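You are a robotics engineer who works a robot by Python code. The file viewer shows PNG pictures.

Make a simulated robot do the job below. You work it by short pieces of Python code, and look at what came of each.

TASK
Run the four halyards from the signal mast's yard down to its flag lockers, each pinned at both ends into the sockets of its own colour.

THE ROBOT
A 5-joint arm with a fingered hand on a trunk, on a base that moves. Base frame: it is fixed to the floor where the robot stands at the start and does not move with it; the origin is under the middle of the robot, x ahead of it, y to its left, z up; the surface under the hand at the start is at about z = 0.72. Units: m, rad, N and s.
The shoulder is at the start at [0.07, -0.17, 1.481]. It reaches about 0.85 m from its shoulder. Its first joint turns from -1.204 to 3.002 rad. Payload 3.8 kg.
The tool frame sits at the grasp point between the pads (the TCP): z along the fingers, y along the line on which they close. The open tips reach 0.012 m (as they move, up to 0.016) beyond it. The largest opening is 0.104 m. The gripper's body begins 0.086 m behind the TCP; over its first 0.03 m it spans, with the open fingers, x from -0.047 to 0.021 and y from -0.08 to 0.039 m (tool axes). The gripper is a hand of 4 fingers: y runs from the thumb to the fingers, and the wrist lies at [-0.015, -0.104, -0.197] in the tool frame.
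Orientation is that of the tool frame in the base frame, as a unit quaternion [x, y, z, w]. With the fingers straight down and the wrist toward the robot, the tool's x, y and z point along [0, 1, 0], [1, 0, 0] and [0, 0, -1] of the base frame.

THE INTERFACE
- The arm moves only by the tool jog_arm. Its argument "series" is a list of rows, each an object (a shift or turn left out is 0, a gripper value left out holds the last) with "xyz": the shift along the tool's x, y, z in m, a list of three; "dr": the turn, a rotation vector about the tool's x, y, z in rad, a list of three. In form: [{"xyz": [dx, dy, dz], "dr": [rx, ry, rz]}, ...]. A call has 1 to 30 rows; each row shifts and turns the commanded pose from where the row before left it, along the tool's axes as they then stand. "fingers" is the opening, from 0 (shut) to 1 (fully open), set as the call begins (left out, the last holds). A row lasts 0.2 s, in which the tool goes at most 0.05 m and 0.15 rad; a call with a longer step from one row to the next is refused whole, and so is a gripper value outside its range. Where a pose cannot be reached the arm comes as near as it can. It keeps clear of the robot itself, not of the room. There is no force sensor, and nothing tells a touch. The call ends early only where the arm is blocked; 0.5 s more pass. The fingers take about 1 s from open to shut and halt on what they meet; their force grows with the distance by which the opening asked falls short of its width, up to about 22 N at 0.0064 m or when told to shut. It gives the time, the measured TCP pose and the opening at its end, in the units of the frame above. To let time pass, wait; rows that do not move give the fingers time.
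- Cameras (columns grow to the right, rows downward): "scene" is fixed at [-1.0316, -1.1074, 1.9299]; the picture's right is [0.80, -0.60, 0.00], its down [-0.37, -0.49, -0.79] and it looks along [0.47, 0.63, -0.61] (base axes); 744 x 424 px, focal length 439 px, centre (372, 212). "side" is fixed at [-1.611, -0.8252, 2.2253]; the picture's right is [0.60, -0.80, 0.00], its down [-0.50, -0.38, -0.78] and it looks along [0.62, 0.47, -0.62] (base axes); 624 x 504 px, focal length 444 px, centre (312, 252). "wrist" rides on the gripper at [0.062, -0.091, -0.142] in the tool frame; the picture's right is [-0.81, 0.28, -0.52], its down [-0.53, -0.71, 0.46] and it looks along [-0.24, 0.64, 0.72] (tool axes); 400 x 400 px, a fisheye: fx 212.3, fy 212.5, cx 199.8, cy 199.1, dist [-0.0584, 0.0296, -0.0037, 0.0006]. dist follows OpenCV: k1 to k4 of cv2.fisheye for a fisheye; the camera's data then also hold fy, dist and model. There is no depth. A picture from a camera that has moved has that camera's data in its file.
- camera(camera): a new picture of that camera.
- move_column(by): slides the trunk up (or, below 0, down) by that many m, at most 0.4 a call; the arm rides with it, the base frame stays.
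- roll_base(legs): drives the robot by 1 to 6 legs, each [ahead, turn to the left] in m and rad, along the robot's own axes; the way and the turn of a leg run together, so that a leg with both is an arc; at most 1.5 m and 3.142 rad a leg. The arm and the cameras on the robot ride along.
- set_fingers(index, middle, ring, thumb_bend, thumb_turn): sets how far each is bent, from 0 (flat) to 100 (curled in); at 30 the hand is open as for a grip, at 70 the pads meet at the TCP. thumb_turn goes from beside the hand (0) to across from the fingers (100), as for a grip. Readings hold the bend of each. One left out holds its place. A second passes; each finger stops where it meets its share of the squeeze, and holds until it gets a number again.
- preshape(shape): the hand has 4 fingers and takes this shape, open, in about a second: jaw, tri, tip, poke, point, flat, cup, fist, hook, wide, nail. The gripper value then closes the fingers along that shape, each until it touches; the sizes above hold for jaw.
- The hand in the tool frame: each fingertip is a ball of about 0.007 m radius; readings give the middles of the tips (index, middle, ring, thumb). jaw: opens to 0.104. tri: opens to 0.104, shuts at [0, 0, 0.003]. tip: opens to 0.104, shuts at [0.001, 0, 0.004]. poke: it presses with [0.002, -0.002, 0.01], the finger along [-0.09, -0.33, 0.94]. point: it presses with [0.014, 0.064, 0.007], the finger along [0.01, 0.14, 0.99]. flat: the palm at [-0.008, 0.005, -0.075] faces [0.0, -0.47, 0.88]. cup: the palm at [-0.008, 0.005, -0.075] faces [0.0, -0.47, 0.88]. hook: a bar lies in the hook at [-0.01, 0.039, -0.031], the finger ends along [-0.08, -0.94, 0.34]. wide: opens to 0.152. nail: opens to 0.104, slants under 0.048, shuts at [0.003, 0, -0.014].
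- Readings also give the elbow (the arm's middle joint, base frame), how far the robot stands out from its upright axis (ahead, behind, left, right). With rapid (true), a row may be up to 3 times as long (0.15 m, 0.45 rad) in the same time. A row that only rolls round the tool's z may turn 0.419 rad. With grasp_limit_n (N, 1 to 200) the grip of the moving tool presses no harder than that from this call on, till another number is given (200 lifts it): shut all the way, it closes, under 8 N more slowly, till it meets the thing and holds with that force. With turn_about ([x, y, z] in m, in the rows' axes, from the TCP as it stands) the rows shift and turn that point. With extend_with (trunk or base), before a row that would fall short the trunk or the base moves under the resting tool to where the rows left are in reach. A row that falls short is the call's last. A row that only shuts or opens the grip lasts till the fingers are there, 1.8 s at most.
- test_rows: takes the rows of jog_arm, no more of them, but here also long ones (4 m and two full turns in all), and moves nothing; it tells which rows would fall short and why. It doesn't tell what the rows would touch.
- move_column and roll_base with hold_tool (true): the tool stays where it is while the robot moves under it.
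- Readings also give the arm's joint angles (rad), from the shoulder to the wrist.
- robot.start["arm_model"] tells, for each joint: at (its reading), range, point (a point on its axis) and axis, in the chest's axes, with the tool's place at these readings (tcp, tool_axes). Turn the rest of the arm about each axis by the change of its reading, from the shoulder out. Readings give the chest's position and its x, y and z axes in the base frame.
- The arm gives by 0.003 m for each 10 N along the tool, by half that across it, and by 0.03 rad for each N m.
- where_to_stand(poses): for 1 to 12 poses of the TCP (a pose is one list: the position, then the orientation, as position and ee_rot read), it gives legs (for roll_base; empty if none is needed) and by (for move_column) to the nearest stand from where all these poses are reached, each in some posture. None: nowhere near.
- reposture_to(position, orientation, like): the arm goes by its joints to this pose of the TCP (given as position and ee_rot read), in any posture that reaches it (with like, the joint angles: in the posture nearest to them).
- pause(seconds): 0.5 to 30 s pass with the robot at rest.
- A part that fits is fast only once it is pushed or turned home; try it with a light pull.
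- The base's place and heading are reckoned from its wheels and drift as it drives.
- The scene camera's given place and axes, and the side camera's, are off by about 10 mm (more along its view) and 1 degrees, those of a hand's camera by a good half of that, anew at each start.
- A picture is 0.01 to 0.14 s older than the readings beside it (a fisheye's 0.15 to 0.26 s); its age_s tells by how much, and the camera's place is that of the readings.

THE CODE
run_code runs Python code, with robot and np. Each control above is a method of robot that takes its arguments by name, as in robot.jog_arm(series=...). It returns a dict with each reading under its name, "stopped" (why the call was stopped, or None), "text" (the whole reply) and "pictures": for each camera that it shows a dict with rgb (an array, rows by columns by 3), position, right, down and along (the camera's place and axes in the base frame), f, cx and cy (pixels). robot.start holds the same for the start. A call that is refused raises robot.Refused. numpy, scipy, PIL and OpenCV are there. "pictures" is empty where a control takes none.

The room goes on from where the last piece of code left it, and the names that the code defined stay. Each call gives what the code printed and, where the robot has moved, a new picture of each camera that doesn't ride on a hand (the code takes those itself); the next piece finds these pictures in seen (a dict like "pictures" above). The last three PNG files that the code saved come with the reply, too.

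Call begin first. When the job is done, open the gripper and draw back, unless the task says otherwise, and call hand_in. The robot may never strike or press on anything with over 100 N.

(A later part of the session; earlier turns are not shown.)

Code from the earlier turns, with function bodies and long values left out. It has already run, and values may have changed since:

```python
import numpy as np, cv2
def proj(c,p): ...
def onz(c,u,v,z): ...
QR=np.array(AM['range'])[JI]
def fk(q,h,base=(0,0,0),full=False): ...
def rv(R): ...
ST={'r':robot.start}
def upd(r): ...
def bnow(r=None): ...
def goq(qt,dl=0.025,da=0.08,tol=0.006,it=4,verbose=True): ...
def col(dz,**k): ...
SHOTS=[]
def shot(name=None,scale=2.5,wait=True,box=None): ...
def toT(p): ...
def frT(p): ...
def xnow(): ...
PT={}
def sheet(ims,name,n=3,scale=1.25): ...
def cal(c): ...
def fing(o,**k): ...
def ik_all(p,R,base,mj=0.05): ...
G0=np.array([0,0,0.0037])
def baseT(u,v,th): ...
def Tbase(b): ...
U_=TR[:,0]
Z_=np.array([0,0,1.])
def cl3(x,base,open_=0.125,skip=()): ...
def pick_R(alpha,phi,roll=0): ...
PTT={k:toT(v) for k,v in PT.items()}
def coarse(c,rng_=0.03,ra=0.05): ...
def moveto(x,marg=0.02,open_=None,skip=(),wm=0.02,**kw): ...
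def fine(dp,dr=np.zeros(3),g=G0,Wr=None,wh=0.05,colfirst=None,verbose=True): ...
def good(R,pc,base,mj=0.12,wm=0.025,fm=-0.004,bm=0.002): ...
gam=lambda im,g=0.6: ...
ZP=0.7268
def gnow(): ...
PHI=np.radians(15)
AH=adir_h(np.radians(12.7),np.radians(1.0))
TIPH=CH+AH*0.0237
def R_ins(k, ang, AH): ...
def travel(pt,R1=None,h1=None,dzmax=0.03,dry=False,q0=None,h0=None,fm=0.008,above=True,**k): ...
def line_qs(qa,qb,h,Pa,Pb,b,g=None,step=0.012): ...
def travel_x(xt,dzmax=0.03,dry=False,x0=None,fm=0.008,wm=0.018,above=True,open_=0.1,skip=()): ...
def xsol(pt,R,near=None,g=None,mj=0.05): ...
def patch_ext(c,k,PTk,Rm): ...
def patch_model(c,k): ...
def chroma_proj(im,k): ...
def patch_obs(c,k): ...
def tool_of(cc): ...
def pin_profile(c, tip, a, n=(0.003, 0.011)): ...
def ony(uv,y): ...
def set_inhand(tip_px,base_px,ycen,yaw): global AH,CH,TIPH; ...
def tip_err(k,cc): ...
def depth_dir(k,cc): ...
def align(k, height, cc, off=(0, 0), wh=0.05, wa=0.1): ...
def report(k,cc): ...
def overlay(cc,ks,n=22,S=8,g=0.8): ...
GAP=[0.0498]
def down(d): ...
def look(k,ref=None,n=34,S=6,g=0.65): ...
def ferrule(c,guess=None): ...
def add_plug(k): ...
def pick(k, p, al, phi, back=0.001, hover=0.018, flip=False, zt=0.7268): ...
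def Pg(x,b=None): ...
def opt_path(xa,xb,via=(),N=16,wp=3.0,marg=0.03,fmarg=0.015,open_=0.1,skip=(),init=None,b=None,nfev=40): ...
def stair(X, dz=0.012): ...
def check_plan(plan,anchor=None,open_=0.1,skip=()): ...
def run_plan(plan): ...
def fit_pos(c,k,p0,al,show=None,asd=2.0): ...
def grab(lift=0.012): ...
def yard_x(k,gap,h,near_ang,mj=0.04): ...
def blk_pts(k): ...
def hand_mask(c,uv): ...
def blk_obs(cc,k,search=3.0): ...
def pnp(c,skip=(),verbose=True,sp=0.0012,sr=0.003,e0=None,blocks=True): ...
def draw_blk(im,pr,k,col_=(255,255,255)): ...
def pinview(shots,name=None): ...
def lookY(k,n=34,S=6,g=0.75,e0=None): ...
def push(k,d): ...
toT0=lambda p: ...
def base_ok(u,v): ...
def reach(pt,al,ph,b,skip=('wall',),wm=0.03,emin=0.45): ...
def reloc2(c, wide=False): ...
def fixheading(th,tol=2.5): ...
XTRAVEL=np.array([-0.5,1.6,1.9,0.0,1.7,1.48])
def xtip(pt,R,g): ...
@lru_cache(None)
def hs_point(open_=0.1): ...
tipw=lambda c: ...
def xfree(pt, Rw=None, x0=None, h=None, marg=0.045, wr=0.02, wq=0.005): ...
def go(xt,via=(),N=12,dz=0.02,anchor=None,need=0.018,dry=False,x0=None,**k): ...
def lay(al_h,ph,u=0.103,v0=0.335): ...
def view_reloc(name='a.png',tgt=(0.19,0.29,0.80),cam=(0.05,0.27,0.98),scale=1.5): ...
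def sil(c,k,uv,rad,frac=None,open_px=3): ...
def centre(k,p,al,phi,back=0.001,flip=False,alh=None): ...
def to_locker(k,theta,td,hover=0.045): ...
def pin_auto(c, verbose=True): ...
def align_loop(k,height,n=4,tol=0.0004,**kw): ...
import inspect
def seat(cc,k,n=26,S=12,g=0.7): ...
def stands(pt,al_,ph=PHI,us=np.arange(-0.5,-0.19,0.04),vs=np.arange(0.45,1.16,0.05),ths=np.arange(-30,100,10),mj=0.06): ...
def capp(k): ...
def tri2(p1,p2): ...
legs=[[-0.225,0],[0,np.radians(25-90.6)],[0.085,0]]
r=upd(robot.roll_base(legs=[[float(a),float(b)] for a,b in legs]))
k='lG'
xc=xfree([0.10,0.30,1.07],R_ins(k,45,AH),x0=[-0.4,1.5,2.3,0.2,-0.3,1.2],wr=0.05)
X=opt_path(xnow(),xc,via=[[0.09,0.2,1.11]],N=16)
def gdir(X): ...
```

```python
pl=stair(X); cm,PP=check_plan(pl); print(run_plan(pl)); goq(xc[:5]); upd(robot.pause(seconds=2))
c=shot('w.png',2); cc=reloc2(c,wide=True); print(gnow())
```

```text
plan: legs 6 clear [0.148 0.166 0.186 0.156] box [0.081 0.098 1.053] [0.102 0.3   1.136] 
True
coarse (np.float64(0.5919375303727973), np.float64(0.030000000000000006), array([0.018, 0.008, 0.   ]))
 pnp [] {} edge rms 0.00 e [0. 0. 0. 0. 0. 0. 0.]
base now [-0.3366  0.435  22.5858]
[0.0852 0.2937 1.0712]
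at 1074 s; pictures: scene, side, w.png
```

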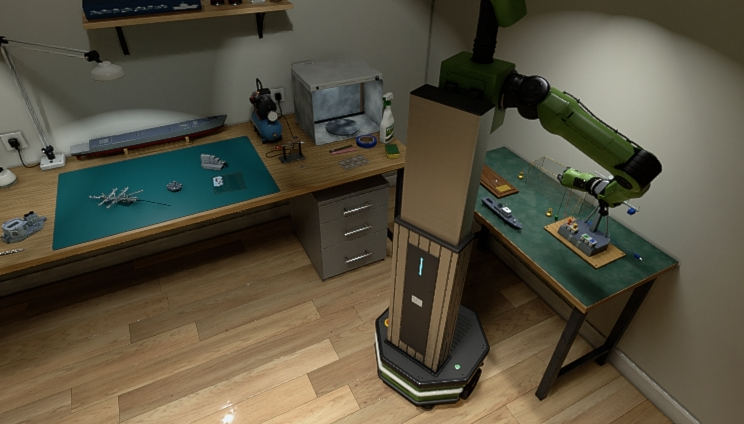

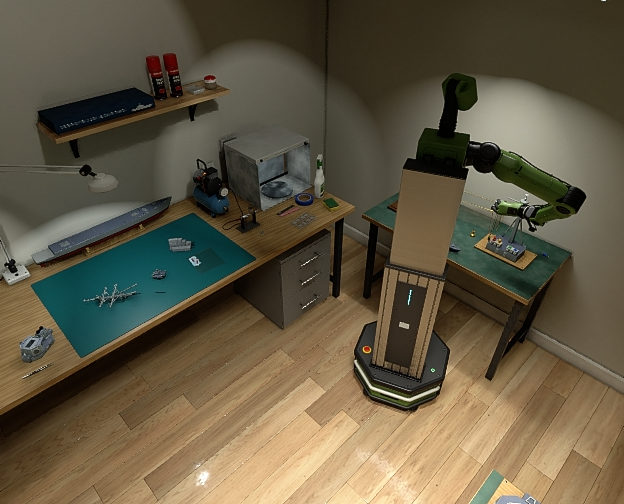

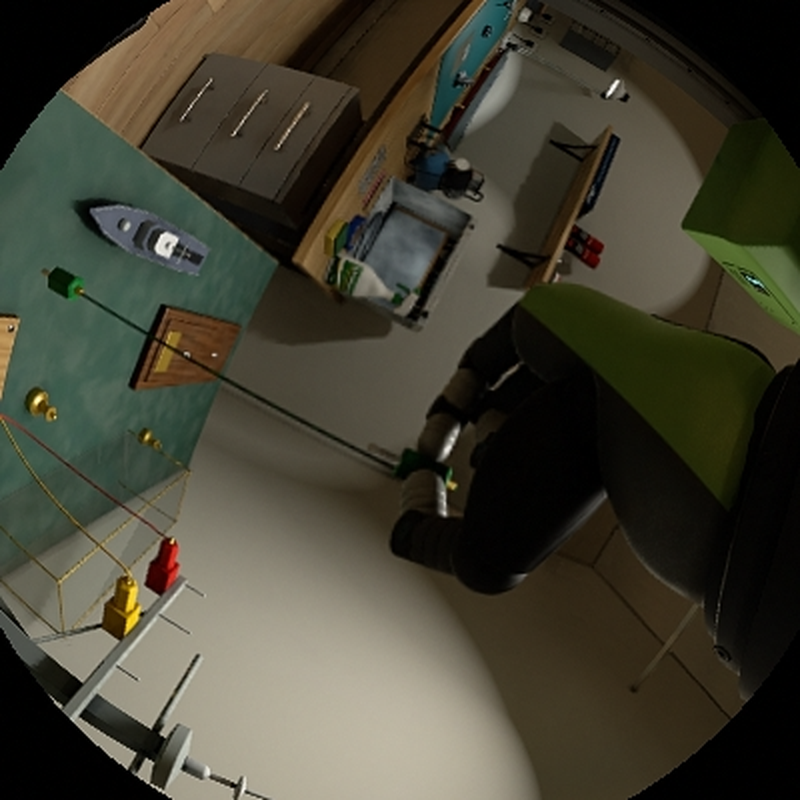

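```python
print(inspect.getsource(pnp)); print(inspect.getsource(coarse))
c1=SHOTS[-2]; c2=SHOTS[-1]
cc=reloc2(c1,wide=True)
def ovl(cc,S=2):
    im=cv2.resize(gam(cc['rgb'],0.7),None,fx=S,fy=S,interpolation=cv2.INTER_CUBIC)
    P=[PT[k] for k in PT if k[0] in 'yl' and len(k)==2]+[PT['yR']-U_*0.02,PT['yY']-U_*0.02]+[frT(p) for p in ([0.18,0.116,0.733],[0.18,0.398,0.733],[0.35,0.116,0.733],[0,0,0.721],[0.525,0,0.721],[0,1.04,0.721],[0.073,0.405,0.75])]
    for p in P:
        q=proj(cc,p); cv2.drawMarker(im,tuple(((q+0.5)*S-0.5).round().astype(int)),(255,0,255),cv2.MARKER_CROSS,7)
    return im
sheet([ovl(cal(c1)),ovl(cal(c2))],'ov.png',2,1)
```

```text
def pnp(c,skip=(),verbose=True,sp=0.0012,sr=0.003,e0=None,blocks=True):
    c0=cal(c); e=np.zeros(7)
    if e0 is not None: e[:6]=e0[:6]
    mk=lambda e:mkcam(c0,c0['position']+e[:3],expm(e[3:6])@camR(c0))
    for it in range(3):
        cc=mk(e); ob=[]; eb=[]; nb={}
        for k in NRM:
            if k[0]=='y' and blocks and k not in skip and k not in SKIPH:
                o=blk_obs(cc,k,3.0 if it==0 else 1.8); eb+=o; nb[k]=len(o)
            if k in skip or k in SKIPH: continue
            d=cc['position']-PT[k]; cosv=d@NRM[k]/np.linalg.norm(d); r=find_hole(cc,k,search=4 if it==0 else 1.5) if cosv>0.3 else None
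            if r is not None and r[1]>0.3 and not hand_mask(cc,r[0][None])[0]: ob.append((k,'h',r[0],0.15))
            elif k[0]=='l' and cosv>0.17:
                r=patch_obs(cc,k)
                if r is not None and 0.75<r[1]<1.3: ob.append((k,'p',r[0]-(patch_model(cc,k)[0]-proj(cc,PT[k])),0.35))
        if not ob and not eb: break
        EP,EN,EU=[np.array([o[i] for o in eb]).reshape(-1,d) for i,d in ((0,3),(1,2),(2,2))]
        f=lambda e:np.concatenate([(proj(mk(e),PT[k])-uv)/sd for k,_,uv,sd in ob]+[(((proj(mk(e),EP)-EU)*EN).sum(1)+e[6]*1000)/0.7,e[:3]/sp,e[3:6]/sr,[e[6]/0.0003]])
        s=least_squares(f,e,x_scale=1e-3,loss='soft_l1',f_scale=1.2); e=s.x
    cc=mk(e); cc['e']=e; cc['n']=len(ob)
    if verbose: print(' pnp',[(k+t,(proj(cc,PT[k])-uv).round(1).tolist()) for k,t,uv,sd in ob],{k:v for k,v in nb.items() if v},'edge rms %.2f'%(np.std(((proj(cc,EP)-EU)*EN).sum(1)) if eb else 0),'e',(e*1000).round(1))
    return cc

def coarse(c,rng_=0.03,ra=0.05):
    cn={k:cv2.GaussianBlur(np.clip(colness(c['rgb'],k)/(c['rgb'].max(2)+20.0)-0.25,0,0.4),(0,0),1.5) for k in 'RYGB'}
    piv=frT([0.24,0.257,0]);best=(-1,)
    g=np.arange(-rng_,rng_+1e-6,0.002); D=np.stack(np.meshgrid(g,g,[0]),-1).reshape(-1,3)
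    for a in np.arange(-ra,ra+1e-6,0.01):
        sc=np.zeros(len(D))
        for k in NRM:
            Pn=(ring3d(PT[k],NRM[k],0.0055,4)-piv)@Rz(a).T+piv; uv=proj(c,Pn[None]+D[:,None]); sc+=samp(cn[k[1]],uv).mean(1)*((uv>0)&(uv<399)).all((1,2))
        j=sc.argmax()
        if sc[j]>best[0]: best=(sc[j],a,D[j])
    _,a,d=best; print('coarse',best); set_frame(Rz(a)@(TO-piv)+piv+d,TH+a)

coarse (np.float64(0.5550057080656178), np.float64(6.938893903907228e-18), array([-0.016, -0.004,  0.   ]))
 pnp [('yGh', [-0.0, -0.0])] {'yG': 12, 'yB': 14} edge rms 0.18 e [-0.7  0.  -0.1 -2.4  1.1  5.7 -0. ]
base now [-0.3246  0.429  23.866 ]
at 1074 s; pictures: ov.png
```

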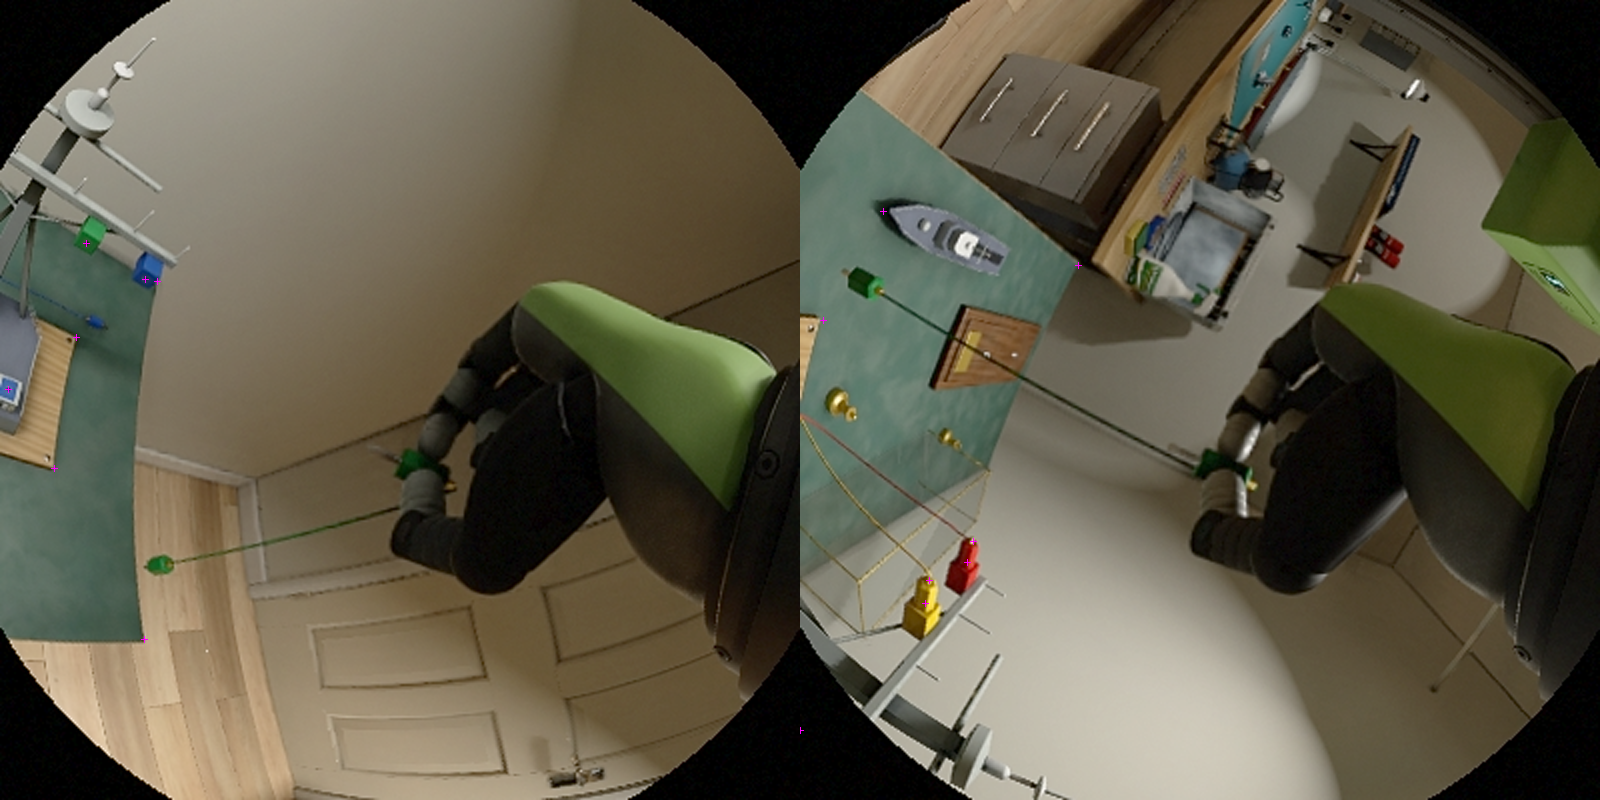

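```python
for al_ in (115,120,125,130):
    for d in (0.14,0.16):
        pt=PTT['lG'][:2]+d*np.array([np.cos(np.radians(al_)),np.sin(np.radians(al_))])
        o=good(pick_R(al_,PHI),frT([*pt,0.729]),bnow(),mj=0.04,bm=-0.005,wm=0.015); print('G',al_,pt.round(3),[(x.round(2),np.round(cl3(x,bnow(),0.24),3)) for x in o])
for al_ in (130,140,150):
    for d in (0.15,):
        pt=PTT['lB'][:2]+d*np.array([np.cos(np.radians(al_)),np.sin(np.radians(al_))])
        o=good(pick_R(al_,PHI),frT([*pt,0.729]),bnow(),mj=0.04,bm=-0.005,wm=0.015); print('B',al_,pt.round(3),[(x.round(2),np.round(cl3(x,bnow(),0.24),3)) for x in o])
for th in (20,25,30,33,38):
    R=R_ins('lG',th,AH); pe=PT['lG']-0.014*Z_-R@TIPH; xe=xsol(toT(pe+R@G0),R,near=np.array([-0.65,1.25,1.5,0.9,-0.5,1.2])); print(th,None if xe is None else (xe.round(2),np.round(cl3(xe,bnow(),0.24),4)))
```

```text
G 115 [0.162 0.354] []
G 115 [0.153 0.372] []
G 120 [0.151 0.348] []
G 120 [0.141 0.366] [(array([-0.79,  2.02,  2.31, -0.44,  2.11,  1.03]), array([ 0.002, -0.   ,  0.095,  0.199]))]
G 125 [0.141 0.342] [(array([-0.84,  1.9 ,  2.21, -0.3 ,  1.92,  1.06]), array([ 0.002, -0.002,  0.097,  0.208]))]
G 125 [0.129 0.358] [(array([-0.82,  1.95,  2.29, -0.37,  1.97,  1.05]), array([0.002, 0.006, 0.101, 0.192]))]
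G 130 [0.131 0.334] [(array([-0.86,  1.86,  2.18, -0.22,  1.81,  1.07]), array([0.002, 0.004, 0.102, 0.206]))]
G 130 [0.118 0.35 ] [(array([-0.85,  1.89,  2.26, -0.29,  1.84,  1.06]), array([0.002, 0.012, 0.106, 0.189]))]
B 130 [0.125 0.312] [(array([-0.9 ,  1.77,  2.13, -0.17,  1.7 ,  1.1 ]), array([0.002, 0.009, 0.108, 0.209]))]
B 140 [0.106 0.293] [(array([-0.96,  1.74,  2.04,  0.  ,  1.52,  1.12]), array([0.002, 0.012, 0.107, 0.216]))]
B 150 [0.091 0.272] [(array([-1.02,  1.75,  1.95,  0.18,  1.37,  1.13]), array([0.002, 0.012, 0.105, 0.233]))]
20 (array([-0.59,  1.07,  1.57,  0.68, -0.65,  1.18]), array([0.0025, 0.0172, 0.0275, 0.292 ]))
25 (array([-0.6 ,  1.14,  1.55,  0.76, -0.62,  1.17]), array([0.0023, 0.0172, 0.0275, 0.3032]))
30 (array([-0.61,  1.21,  1.53,  0.85, -0.59,  1.15]), array([0.0024, 0.0172, 0.0275, 0.3123]))
33 (array([-0.62,  1.25,  1.52,  0.91, -0.57,  1.14]), array([0.0026, 0.0172, 0.0276, 0.3168]))
38 (array([-0.62,  1.32,  1.49,  1.  , -0.55,  1.12]), array([0.0031, 0.0171, 0.0276, 0.323 ]))
at 1074 s; pictures: none, as the robot has not moved
```

```python
td=np.array([0.103,0.388])
xc=xsol([*td,1.025],R_ins(k,45,AH),near=np.array([-0.4,1.5,2.3,0.2,-0.3,1.2])); print(xc)
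if go(xc,via=[[0.108,0.35,1.06]],N=12):
    upd(robot.pause(seconds=4)); c=shot('w.png',2); print(gnow())
```

```text
[-0.7282  1.3399  2.1608  0.4528 -0.6501  1.3067]
plan: legs 8 clear [0.122 0.159 0.165 0.19 ] box [0.1   0.298 1.019] [0.108 0.388 1.084] 
[0.1033 0.387  1.0256]
at 1094 s; pictures: scene, side, w.png
```

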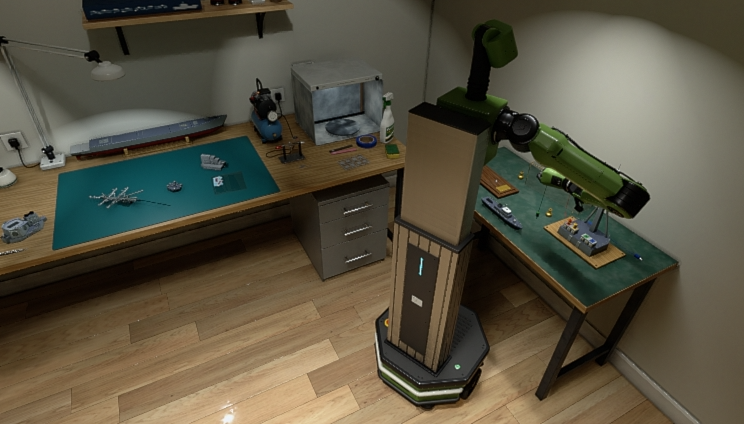

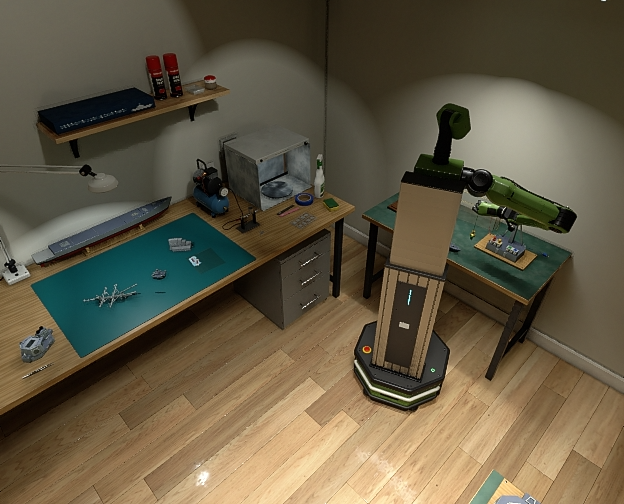

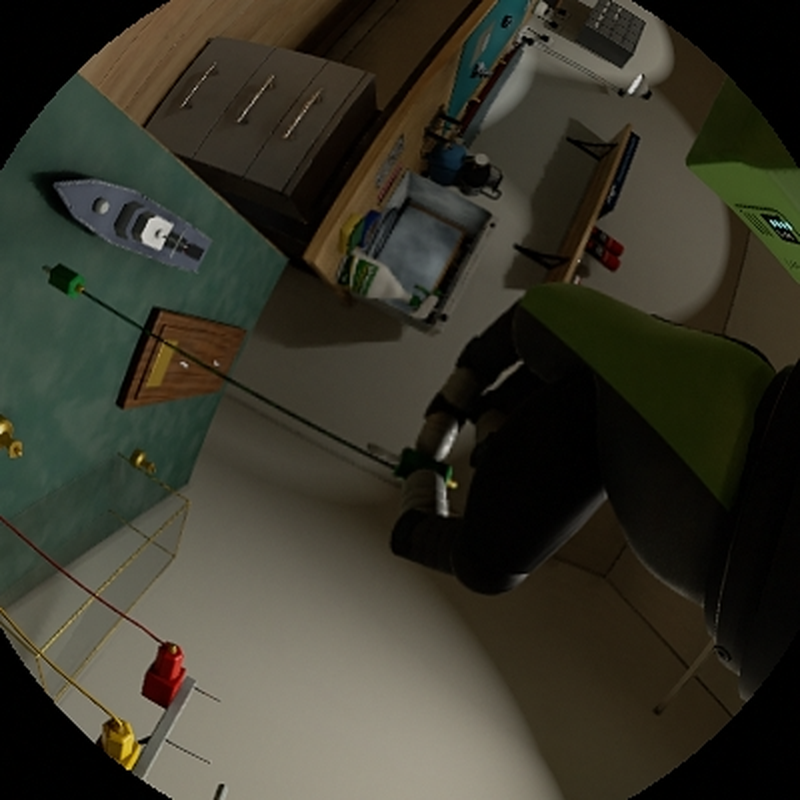

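```python
def lay_to_locker(k,theta,td,hover=0.045):
    col(-0.067)
    R=R_ins(k,theta,AH); pe=PT[k]+hover*Z_-R@TIPH; xe=xsol(toT(pe+R@G0),R,near=np.array([-0.65,1.25,1.5,0.9,-0.5,1.2])); e=toT(Pg(xe))
    via=[[*(td+(e[:2]-td)*0.28),0.915],[*(td+(e[:2]-td)*0.6),0.878]]
    return go(xe,via=via,N=14,dz=0.008,need=0.008,fmarg=0.012)
ok=lay_to_locker(k,33,td); print(ok)
if ok: fing(0,grasp_limit_n=20); upd(robot.pause(seconds=3))
c=shot('w.png',2); t0,ax,nr=pinview([c],'pin.png'); print(ST['r']['width'],c['tips'][[0,3]]*1000); tp,bp=pin_auto(c); cc=pnp(c)
```

```text
plan: legs 10 clear [0.039 0.053 0.083 0.19 ] box [0.103 0.226 0.861] [0.215 0.388 0.959] 
True
0.0046 [[  4.4   7.9 -13.8]
 [  3.3 -13.6 -14.6]]
pin: end 0.10  w tip -1.39  w base -0.98  scatter 0.05
 pnp [('yGh', [0.1, 0.1]), ('yBh', [-0.0, -0.1]), ('lGp', [-0.3, 0.3]), ('lBp', [0.4, -0.8])] {'yG': 8} edge rms 0.09 e [-1.4  2.2  0.5  1.8  1.2 -0.2  0.2]
at 1113 s; pictures: scene, side, w.png, pin.png
```

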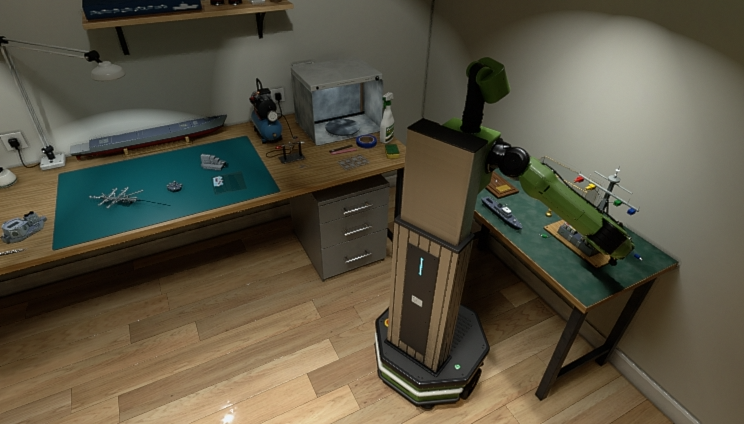

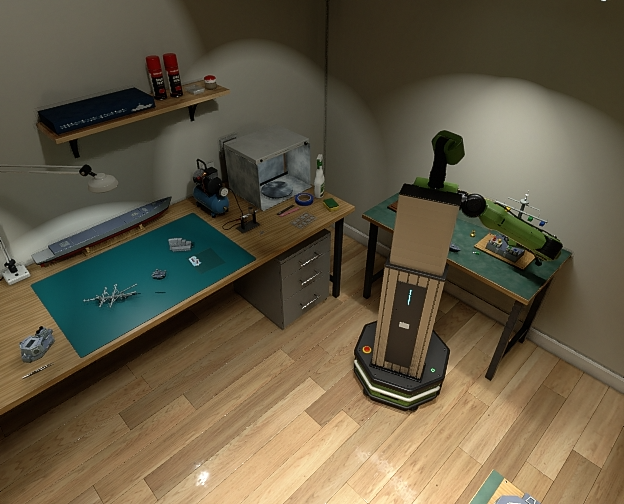

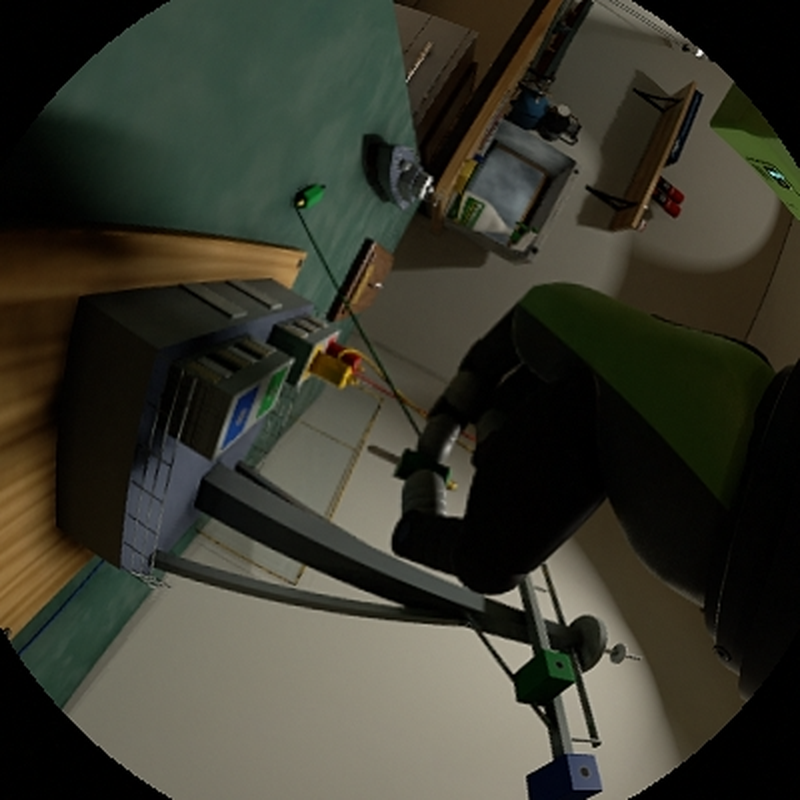

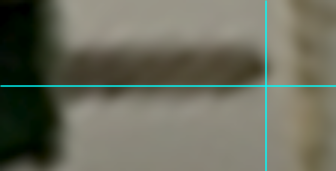

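```python
for yw in (0,1,2,3): set_inhand(tp,bp,-0.0026,yw)
set_inhand(tp,bp,-0.0026,1.5)
cc,r_=align_loop(k,0.045); GAP[0]=r_[0]
c=SHOTS[-1]; t0,ax,nr=pinview([c],'pin.png'); tp,bp=pin_auto(c); print(cc['e']*1000)
```

```text
in hand: tip [25.66 -2.6  -3.91] phi 10.3 yaw 0.0 centre [ 2.54 -2.6  -8.12]
in hand: tip [25.47 -2.19 -3.28] phi 11.9 yaw 1.0 centre [ 2.48 -2.6  -8.13]
in hand: tip [25.28 -1.78 -2.66] phi 13.5 yaw 2.0 centre [ 2.45 -2.6  -8.14]
in hand: tip [25.1  -1.37 -2.04] phi 15.0 yaw 3.0 centre [ 2.43 -2.6  -8.13]
in hand: tip [25.38 -1.98 -2.97] phi 12.7 yaw 1.5 centre [ 2.46 -2.6  -8.13]
 tip: gap 43.5  depth 0.30  across 0.33 mm | tilt depth 0.2 across 1.3 deg
  fine dq [ 0.0002  0.0077 -0.0029  0.0076  0.0275  0.0003] left [ 0.0003  0.0002 -0.0006] [-0.  -0.   0.2]
 tip: gap 44.7  depth 0.80  across -0.58 mm | tilt depth 0.0 across -0.0 deg
  fine dq [ 0.      0.0013 -0.0037  0.0046  0.0002  0.0001] left [ 0.0002  0.0001 -0.0002] [-0.   0.   0.1]
 tip: gap 44.9  depth 0.41  across 0.11 mm | tilt depth -0.0 across 0.1 deg
  fine dq [-0.0003  0.0003 -0.0017  0.0031  0.0021  0.0001] left [ 0.0001  0.0001 -0.0001] [-0. -0.  0.]
 tip: gap 44.7  depth 0.18  across 0.33 mm | tilt depth -0.0 across 0.1 deg
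pin: end -0.11  w tip -0.02  w base 0.02  scatter 0.05
[-0.1938  1.4134 -0.0678 -0.4888 -0.4153  1.2521  0.147 ]
at 1116 s; pictures: scene, side, pin.png
```

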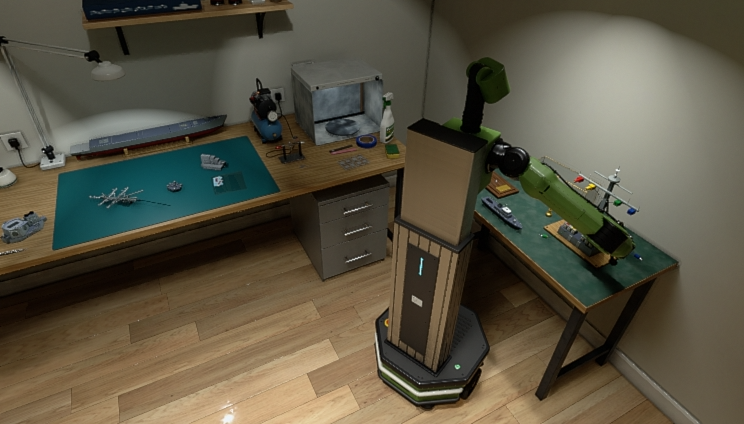

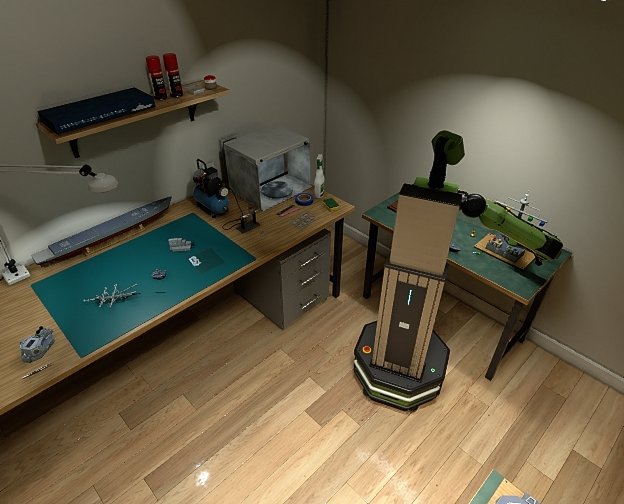

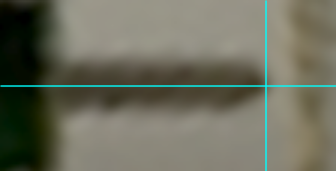

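```python
T=[]
down(GAP[0]-0.02); c=look(k,n=34,S=7); c2=pnp(c,e0=cc['e']); report(k,c2); pin_auto(c)
down(0.015); c=look(k,n=34,S=7); c2=pnp(c,e0=cc['e']); report(k,c2)
down(0.004); c=look(k,n=34,S=7)
sheet(T,'ins.png',3,1)
```

```text
gap 20.0 read [ 1.6 -3.  19.6] tips [  4.4   7.9 -13.8   3.3 -13.6 -14.6] w 0.0046
 pnp [('yGh', [0.0, 0.0]), ('yBh', [-0.0, -0.0])] {'yG': 9} edge rms 0.15 e [-0.4  2.6  0.9 -0.6 -1.   0.8  0.2]
 tip: gap 20.5  depth -0.16  across 0.81 mm | tilt depth 0.0 across 0.2 deg
pin: end 0.29  w tip 0.04  w base 0.00  scatter 0.08
gap 5.0 read [ 0.9 -2.3  4.5] tips [  4.4   7.9 -13.8   3.3 -13.6 -14.6] w 0.0046
 pnp [('yGh', [0.0, -0.1])] {'yG': 3} edge rms 0.03 e [-0.5  1.5 -0.2 -1.3 -0.3  1.1  0.2]
 tip: gap 4.2  depth -0.69  across 0.43 mm | tilt depth -0.1 across 0.2 deg
gap 1.0 read [ 1.2 -3.4  1.7] tips [  4.4   7.9 -13.8   3.3 -13.6 -14.6] w 0.0046
at 1120 s; pictures: scene, side, ins.png
```

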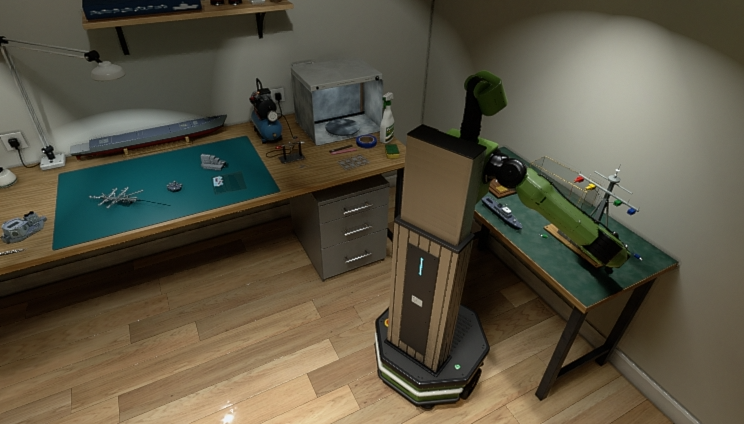

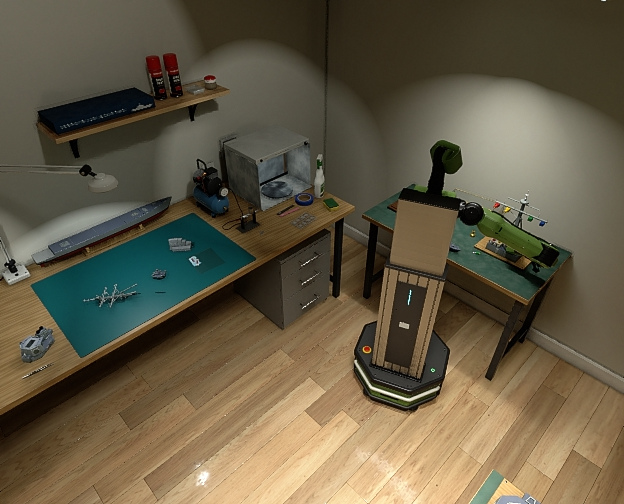

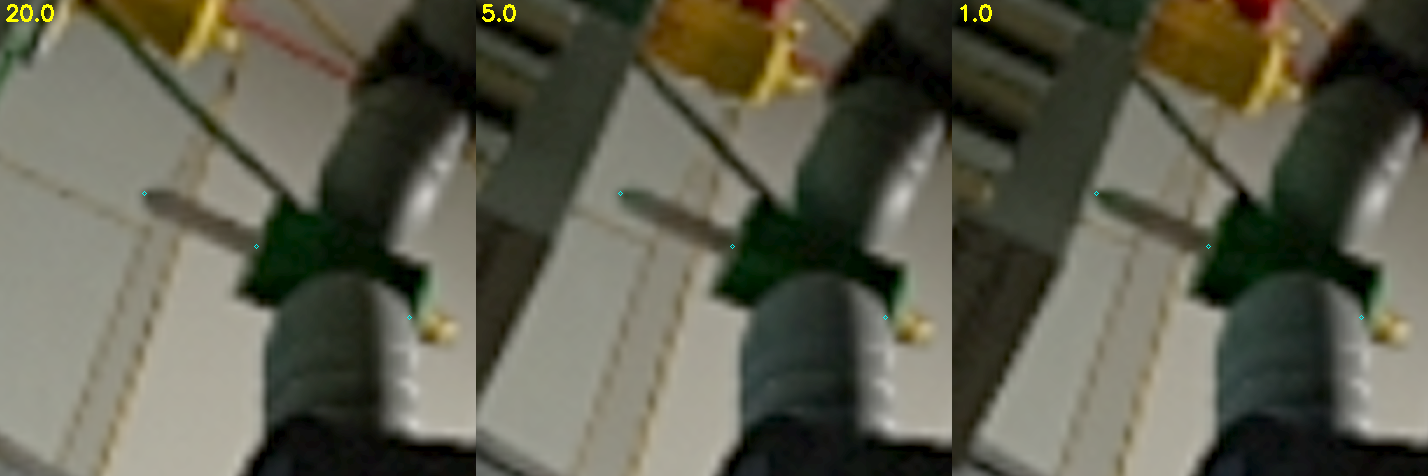

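```python
T=[]
for d in (0.003,0.002,0.002): down(d); look(k,n=34,S=7)
sheet(T,'ins.png',3,1)
```

```text
gap -2.0 read [ 0.7 -2.8 -0.7] tips [  4.4   7.9 -13.8   3.3 -13.6 -14.6] w 0.0046
gap -4.0 read [ 0.8 -2.2 -2.9] tips [  4.4   7.9 -13.8   3.3 -13.6 -14.6] w 0.0046
gap -6.0 read [ 1.3 -2.5 -5.7] tips [  4.4   7.9 -13.8   3.3 -13.6 -14.6] w 0.0042
at 1123 s; pictures: scene, side, ins.png
```

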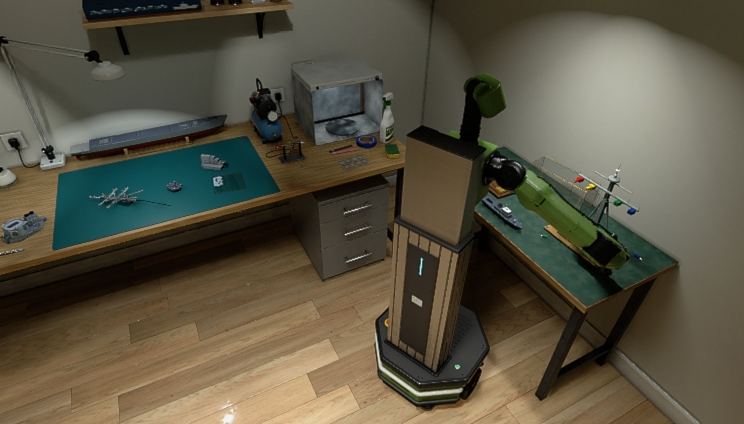

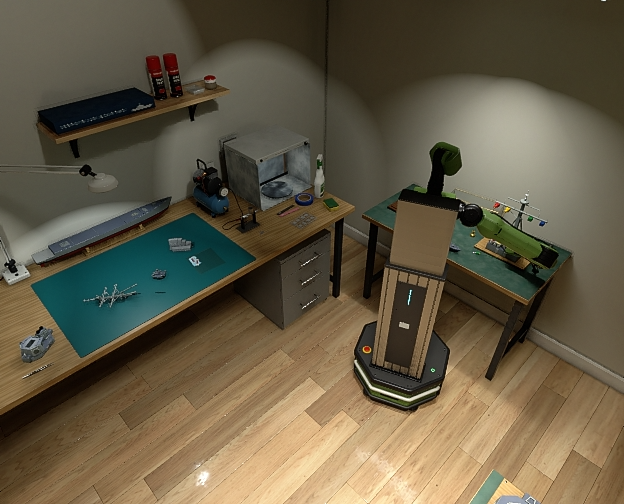

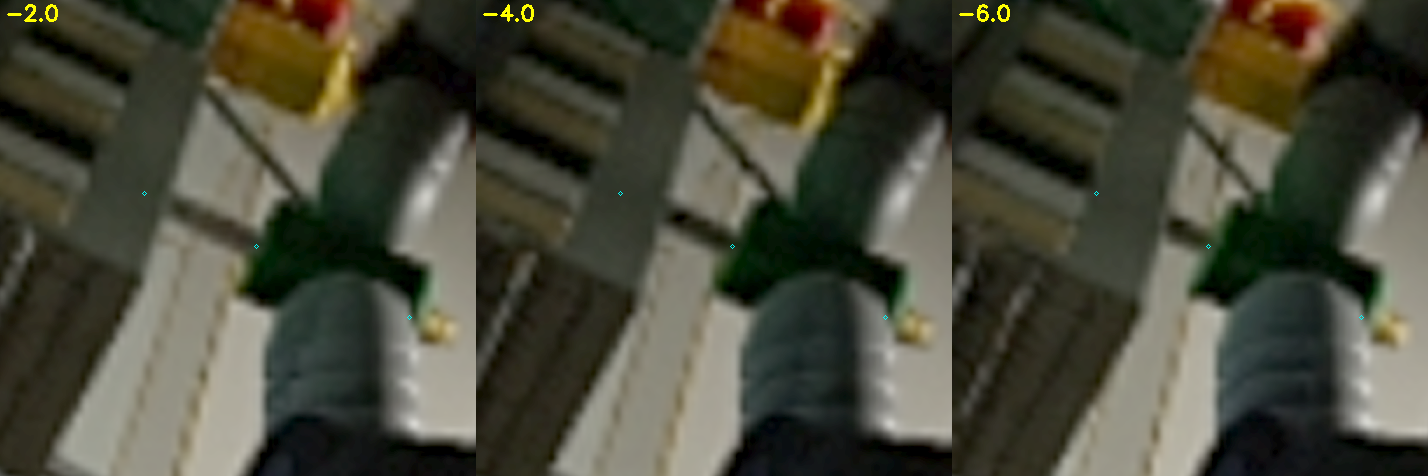

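```python
T=[]
for d in (0.003,0.003,0.002,0.002,0.0015,0.0015): down(d); look(k,n=34,S=7)
sheet(T,'ins.png',3,1)
```

```text
gap -9.0 read [ 1.1 -3.  -8.7] tips [  2.8   7.4 -13.1   3.3 -13.6 -14.6] w 0.0042
gap -12.0 read [  2.6  -1.3 -11.7] tips [  2.9   8.9 -12.6   2.4 -12.7 -15.3] w 0.0041
gap -14.0 read [  1.4  -2.8 -13.9] tips [  2.9   8.9 -12.6   2.4 -12.7 -15.3] w 0.0041
gap -16.0 read [  0.8  -3.9 -14.9] tips [  2.9   8.9 -12.6   2.4 -12.7 -15.3] w 0.0041
gap -17.5 read [  1.   -2.1 -15.4] tips [  2.9   8.9 -12.6   2.4 -12.7 -15.3] w 0.0041
gap -19.0 read [  1.2  -2.6 -16.1] tips [  2.9   8.9 -12.6   1.7 -13.5 -15. ] w 0.0041
at 1131 s; pictures: scene, side, ins.png
```

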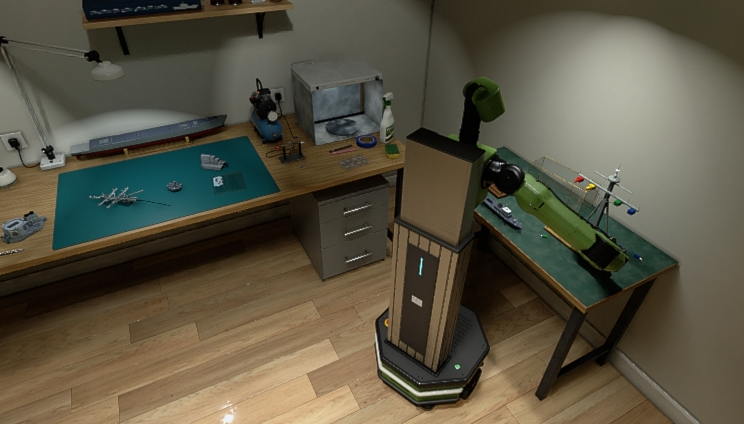

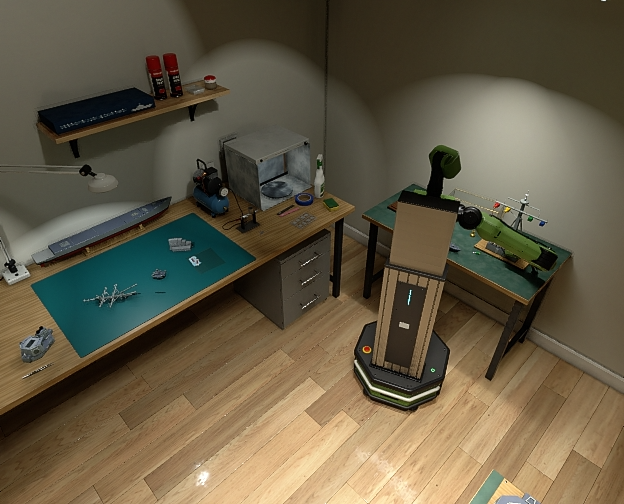

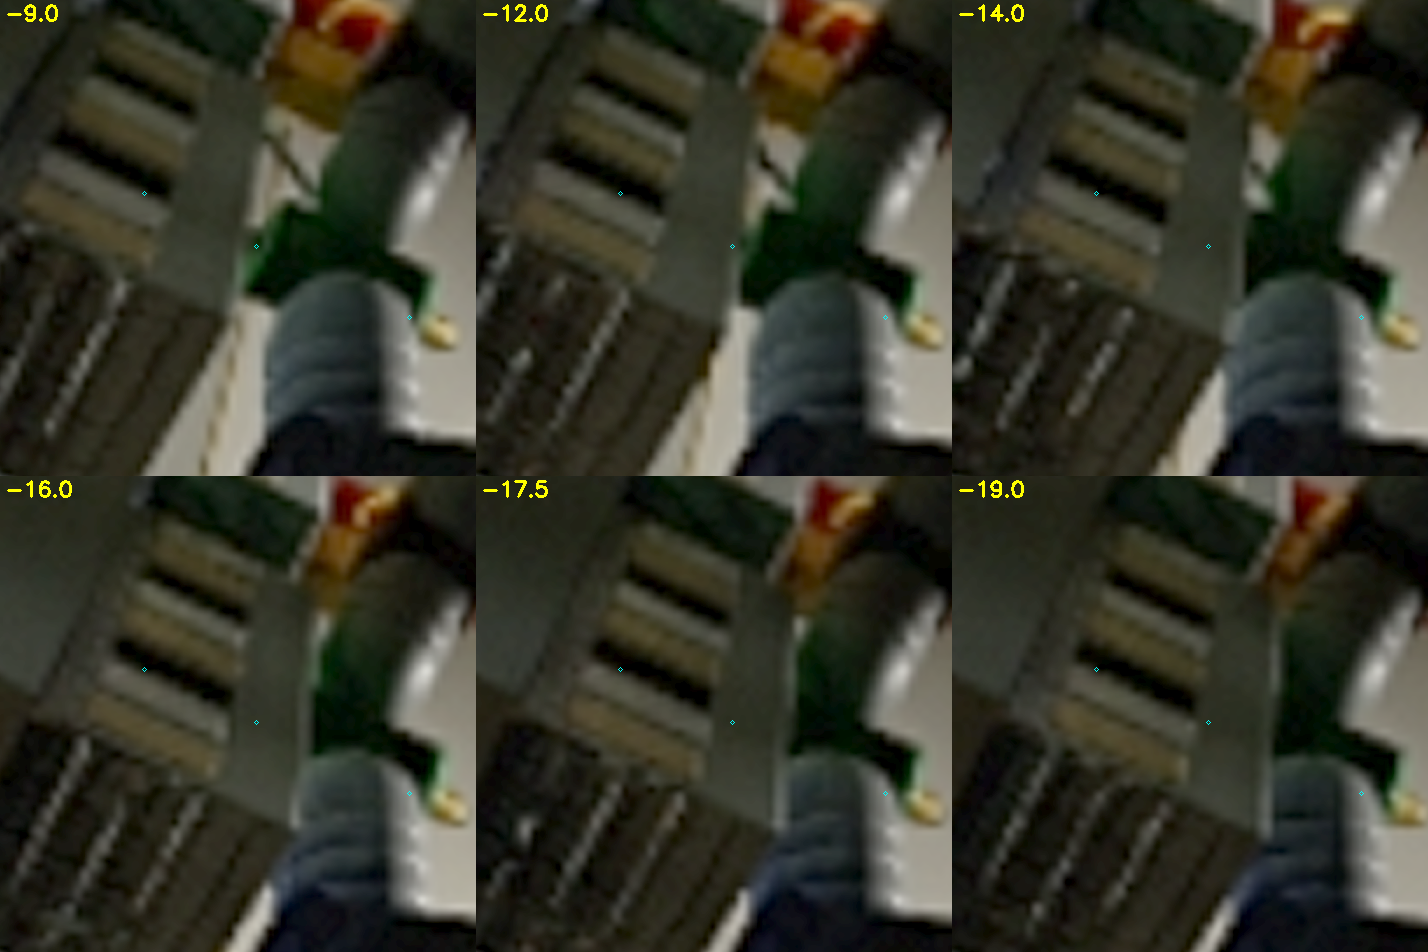

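```python
def release_locker(k):
    down(-0.004); fing(0.22,grasp_limit_n=5); c=look(k,n=34,S=7); col(0.004)
    p_,R_=tool_of(cal(c)); back=-R_[:,2].copy(); back[2]=0; back/=np.linalg.norm(back)
    fine(back*0.025,Wr=0.02*np.eye(3),wh=1); col(0.05)
    c=shot('w.png',2); cc=pnp(c,skip=(k,)); add_plug(k); return cc
T=[]; down(0.001); look(k,n=34,S=7)
cc=release_locker(k); T.append(cv2.resize(seat(cc,k,g=0.55),(476,476))); sheet(T,'ins.png',3,1)
```

```text
gap -20.0 read [  1.2  -2.5 -16.3] tips [  2.9   8.9 -12.6   1.7 -13.5 -15. ] w 0.0041
gap -16.0 read [  1.6  -3.  -16.2] tips [  1.9  19.5 -13.9   1.9 -19.2 -14.9] w 0.0234
  fine dq [-0.0329  0.0036 -0.0649  0.1582 -0.0245  0.0001] left [ 0.1246  0.0044 -0.1452] [ 2.1 -0.2  4.5]
 pnp [('yGh', [0.0, -0.0]), ('yBh', [-0.0, -0.0])] {'yG': 7} edge rms 0.14 e [-1.3  2.2  0.7 -0.5 -1.5  1.7  0.1]
at 1137 s; pictures: scene, side, w.png, ins.png
```

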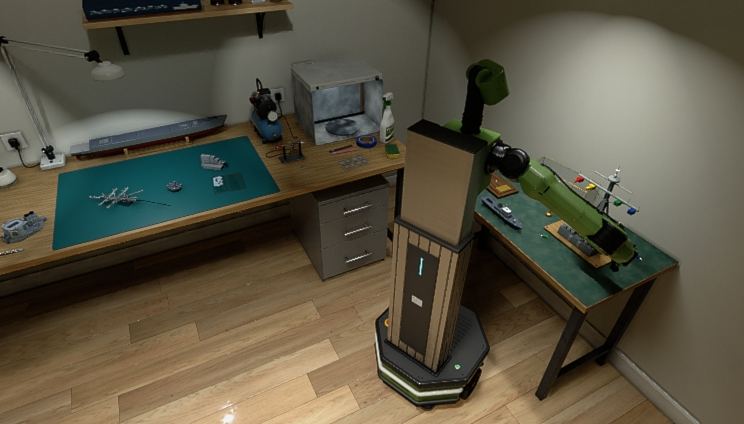

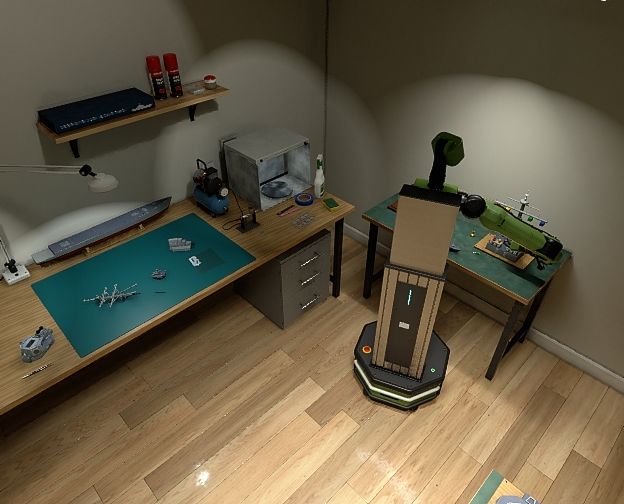

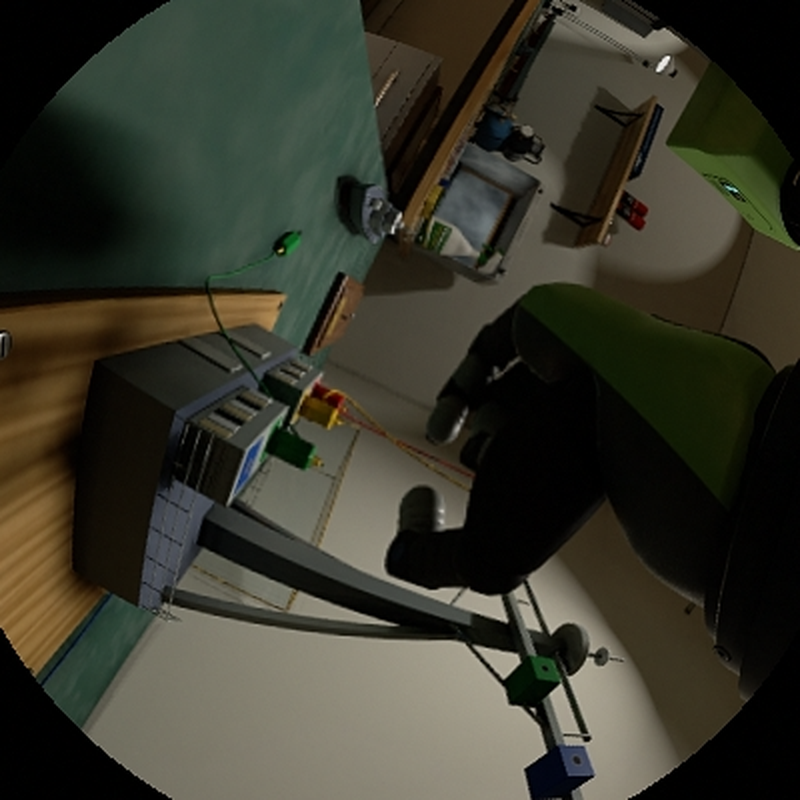

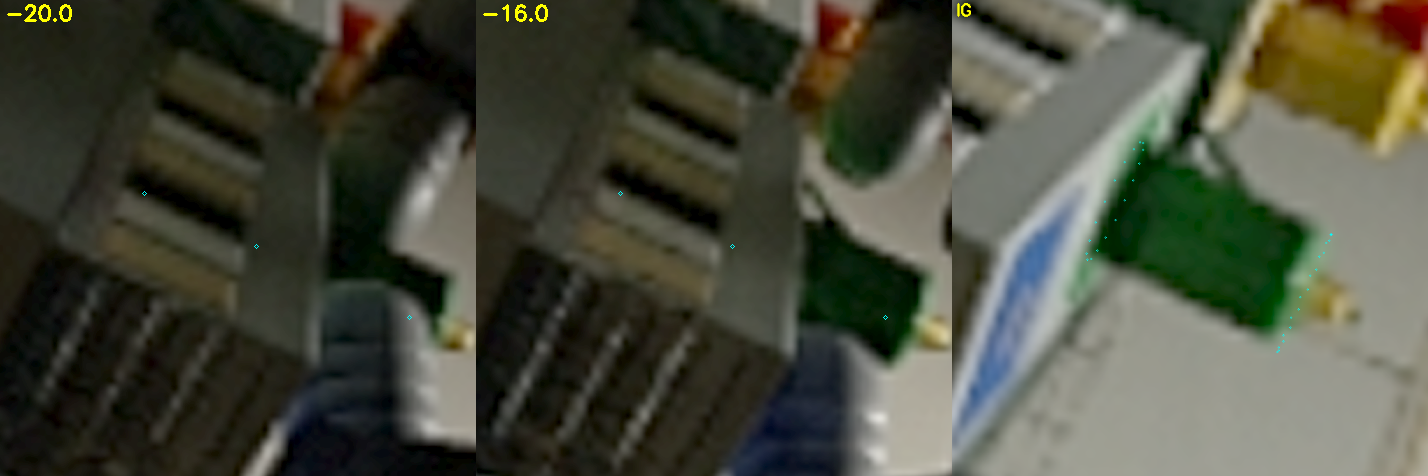

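```python
pG=onz(cc,288/2,243/2,ZP); print(toT(pG)); PG2=toT(pG)
for al_ in (85,90,95,100):
    o=good(pick_R(al_,PHI),frT([0.085,0.29,0.729]),bnow(),mj=0.04,bm=-0.005,wm=0.015); print(al_,[x.round(2) for x in o])
b=baseT(-0.28,0.30,45)
for ph in (12,15):
    o=good(pick_R(-90-180,ph),frT([0.39,0.094,0.729]),b,mj=0.04,bm=-0.005,wm=0.015); print(ph,[(x.round(2),np.round(cl3(x,b,0.24),3)) for x in o])
    for al_ in (105,115,125):
        o=good(pick_R(al_,ph),frT([0.085,0.065,0.729]),b,bm=-0.005); print(' lay',al_,[x.round(2) for x in o])
col(0.06); print(moveto(XTRAVEL,marg=0.04))
```

```text
[0.1405 0.3555 0.7269]
85 []
90 [array([-0.87,  1.33,  2.42, -0.91,  1.81,  1.11])]
95 [array([-0.88,  1.33,  2.37, -0.8 ,  1.75,  1.12])]
100 [array([-0.9 ,  1.35,  2.33, -0.7 ,  1.7 ,  1.12])]
12 []
 lay 105 []
 lay 115 []
 lay 125 []
15 []
 lay 105 []
 lay 115 []
 lay 125 []
True
at 1149 s; pictures: scene, side
```

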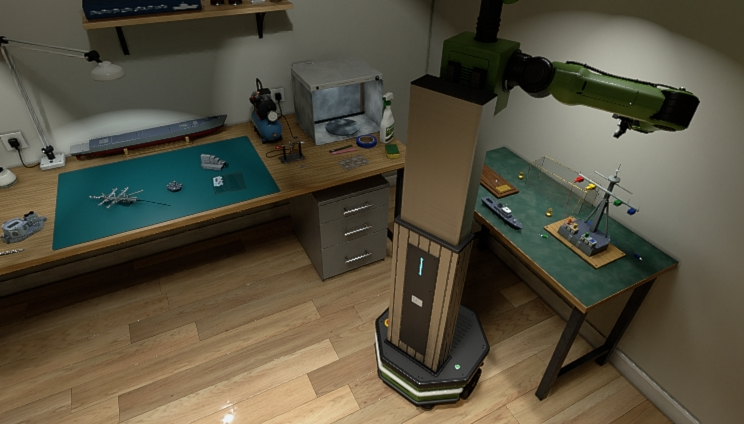

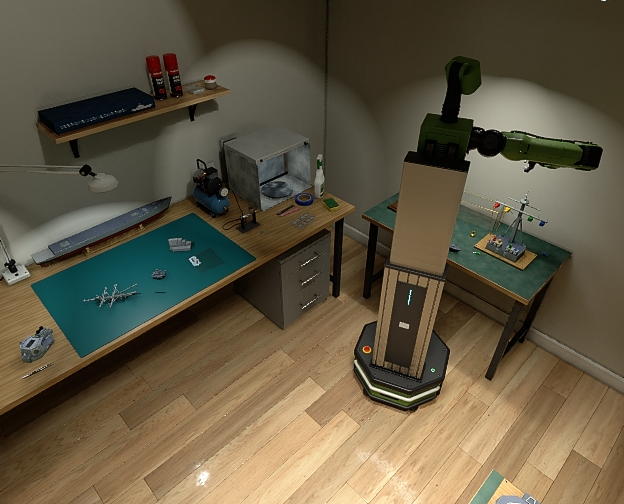

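```python
def stands2(pt,al_,ph,us,vs,ths,mj=0.08,wm=0.015):
    res=[]
    for u in us:
      for v in vs:
        if not base_ok(u,v): continue
        for th in ths:
            b=baseT(u,v,th)
            for x in good(pick_R(al_,ph),frT([*pt,0.729]),b,mj=mj,bm=-0.005,wm=wm):
                res.append((float(round(u,2)),float(round(v,2)),int(th),round(float(np.minimum(x[:5]-QR[:,0],QR[:,1]-x[:5]).min()),2),round(float(cl3(x,b,0.24)[2]),3),x.round(2).tolist()))
    return res
print(cl3(ik_all(frT([0.39,0.094,0.729])-pick_R(90,15)@G0,pick_R(90,15),b,0.02)[0],b,0.24) if ik_all(frT([0.39,0.094,0.729])-pick_R(90,15)@G0,pick_R(90,15),b,0.02) else 'no ik')
for al_,ph in ((90,15),(90,0),(-90,15)):
    res=stands2([0.39,0.094],al_,ph,np.arange(-0.45,0.13,0.05),np.arange(-0.45,0.56,0.05),np.arange(-30,150,15))
    res.sort(key=lambda t:-min(t[3],t[4]*8)); print(al_,ph,len(res))
    for r_ in res[:14]: print('  ',r_)
```

```text
no ik
90 15 0
90 0 0
-90 15 0
at 1149 s; pictures: none, as the robot has not moved
```

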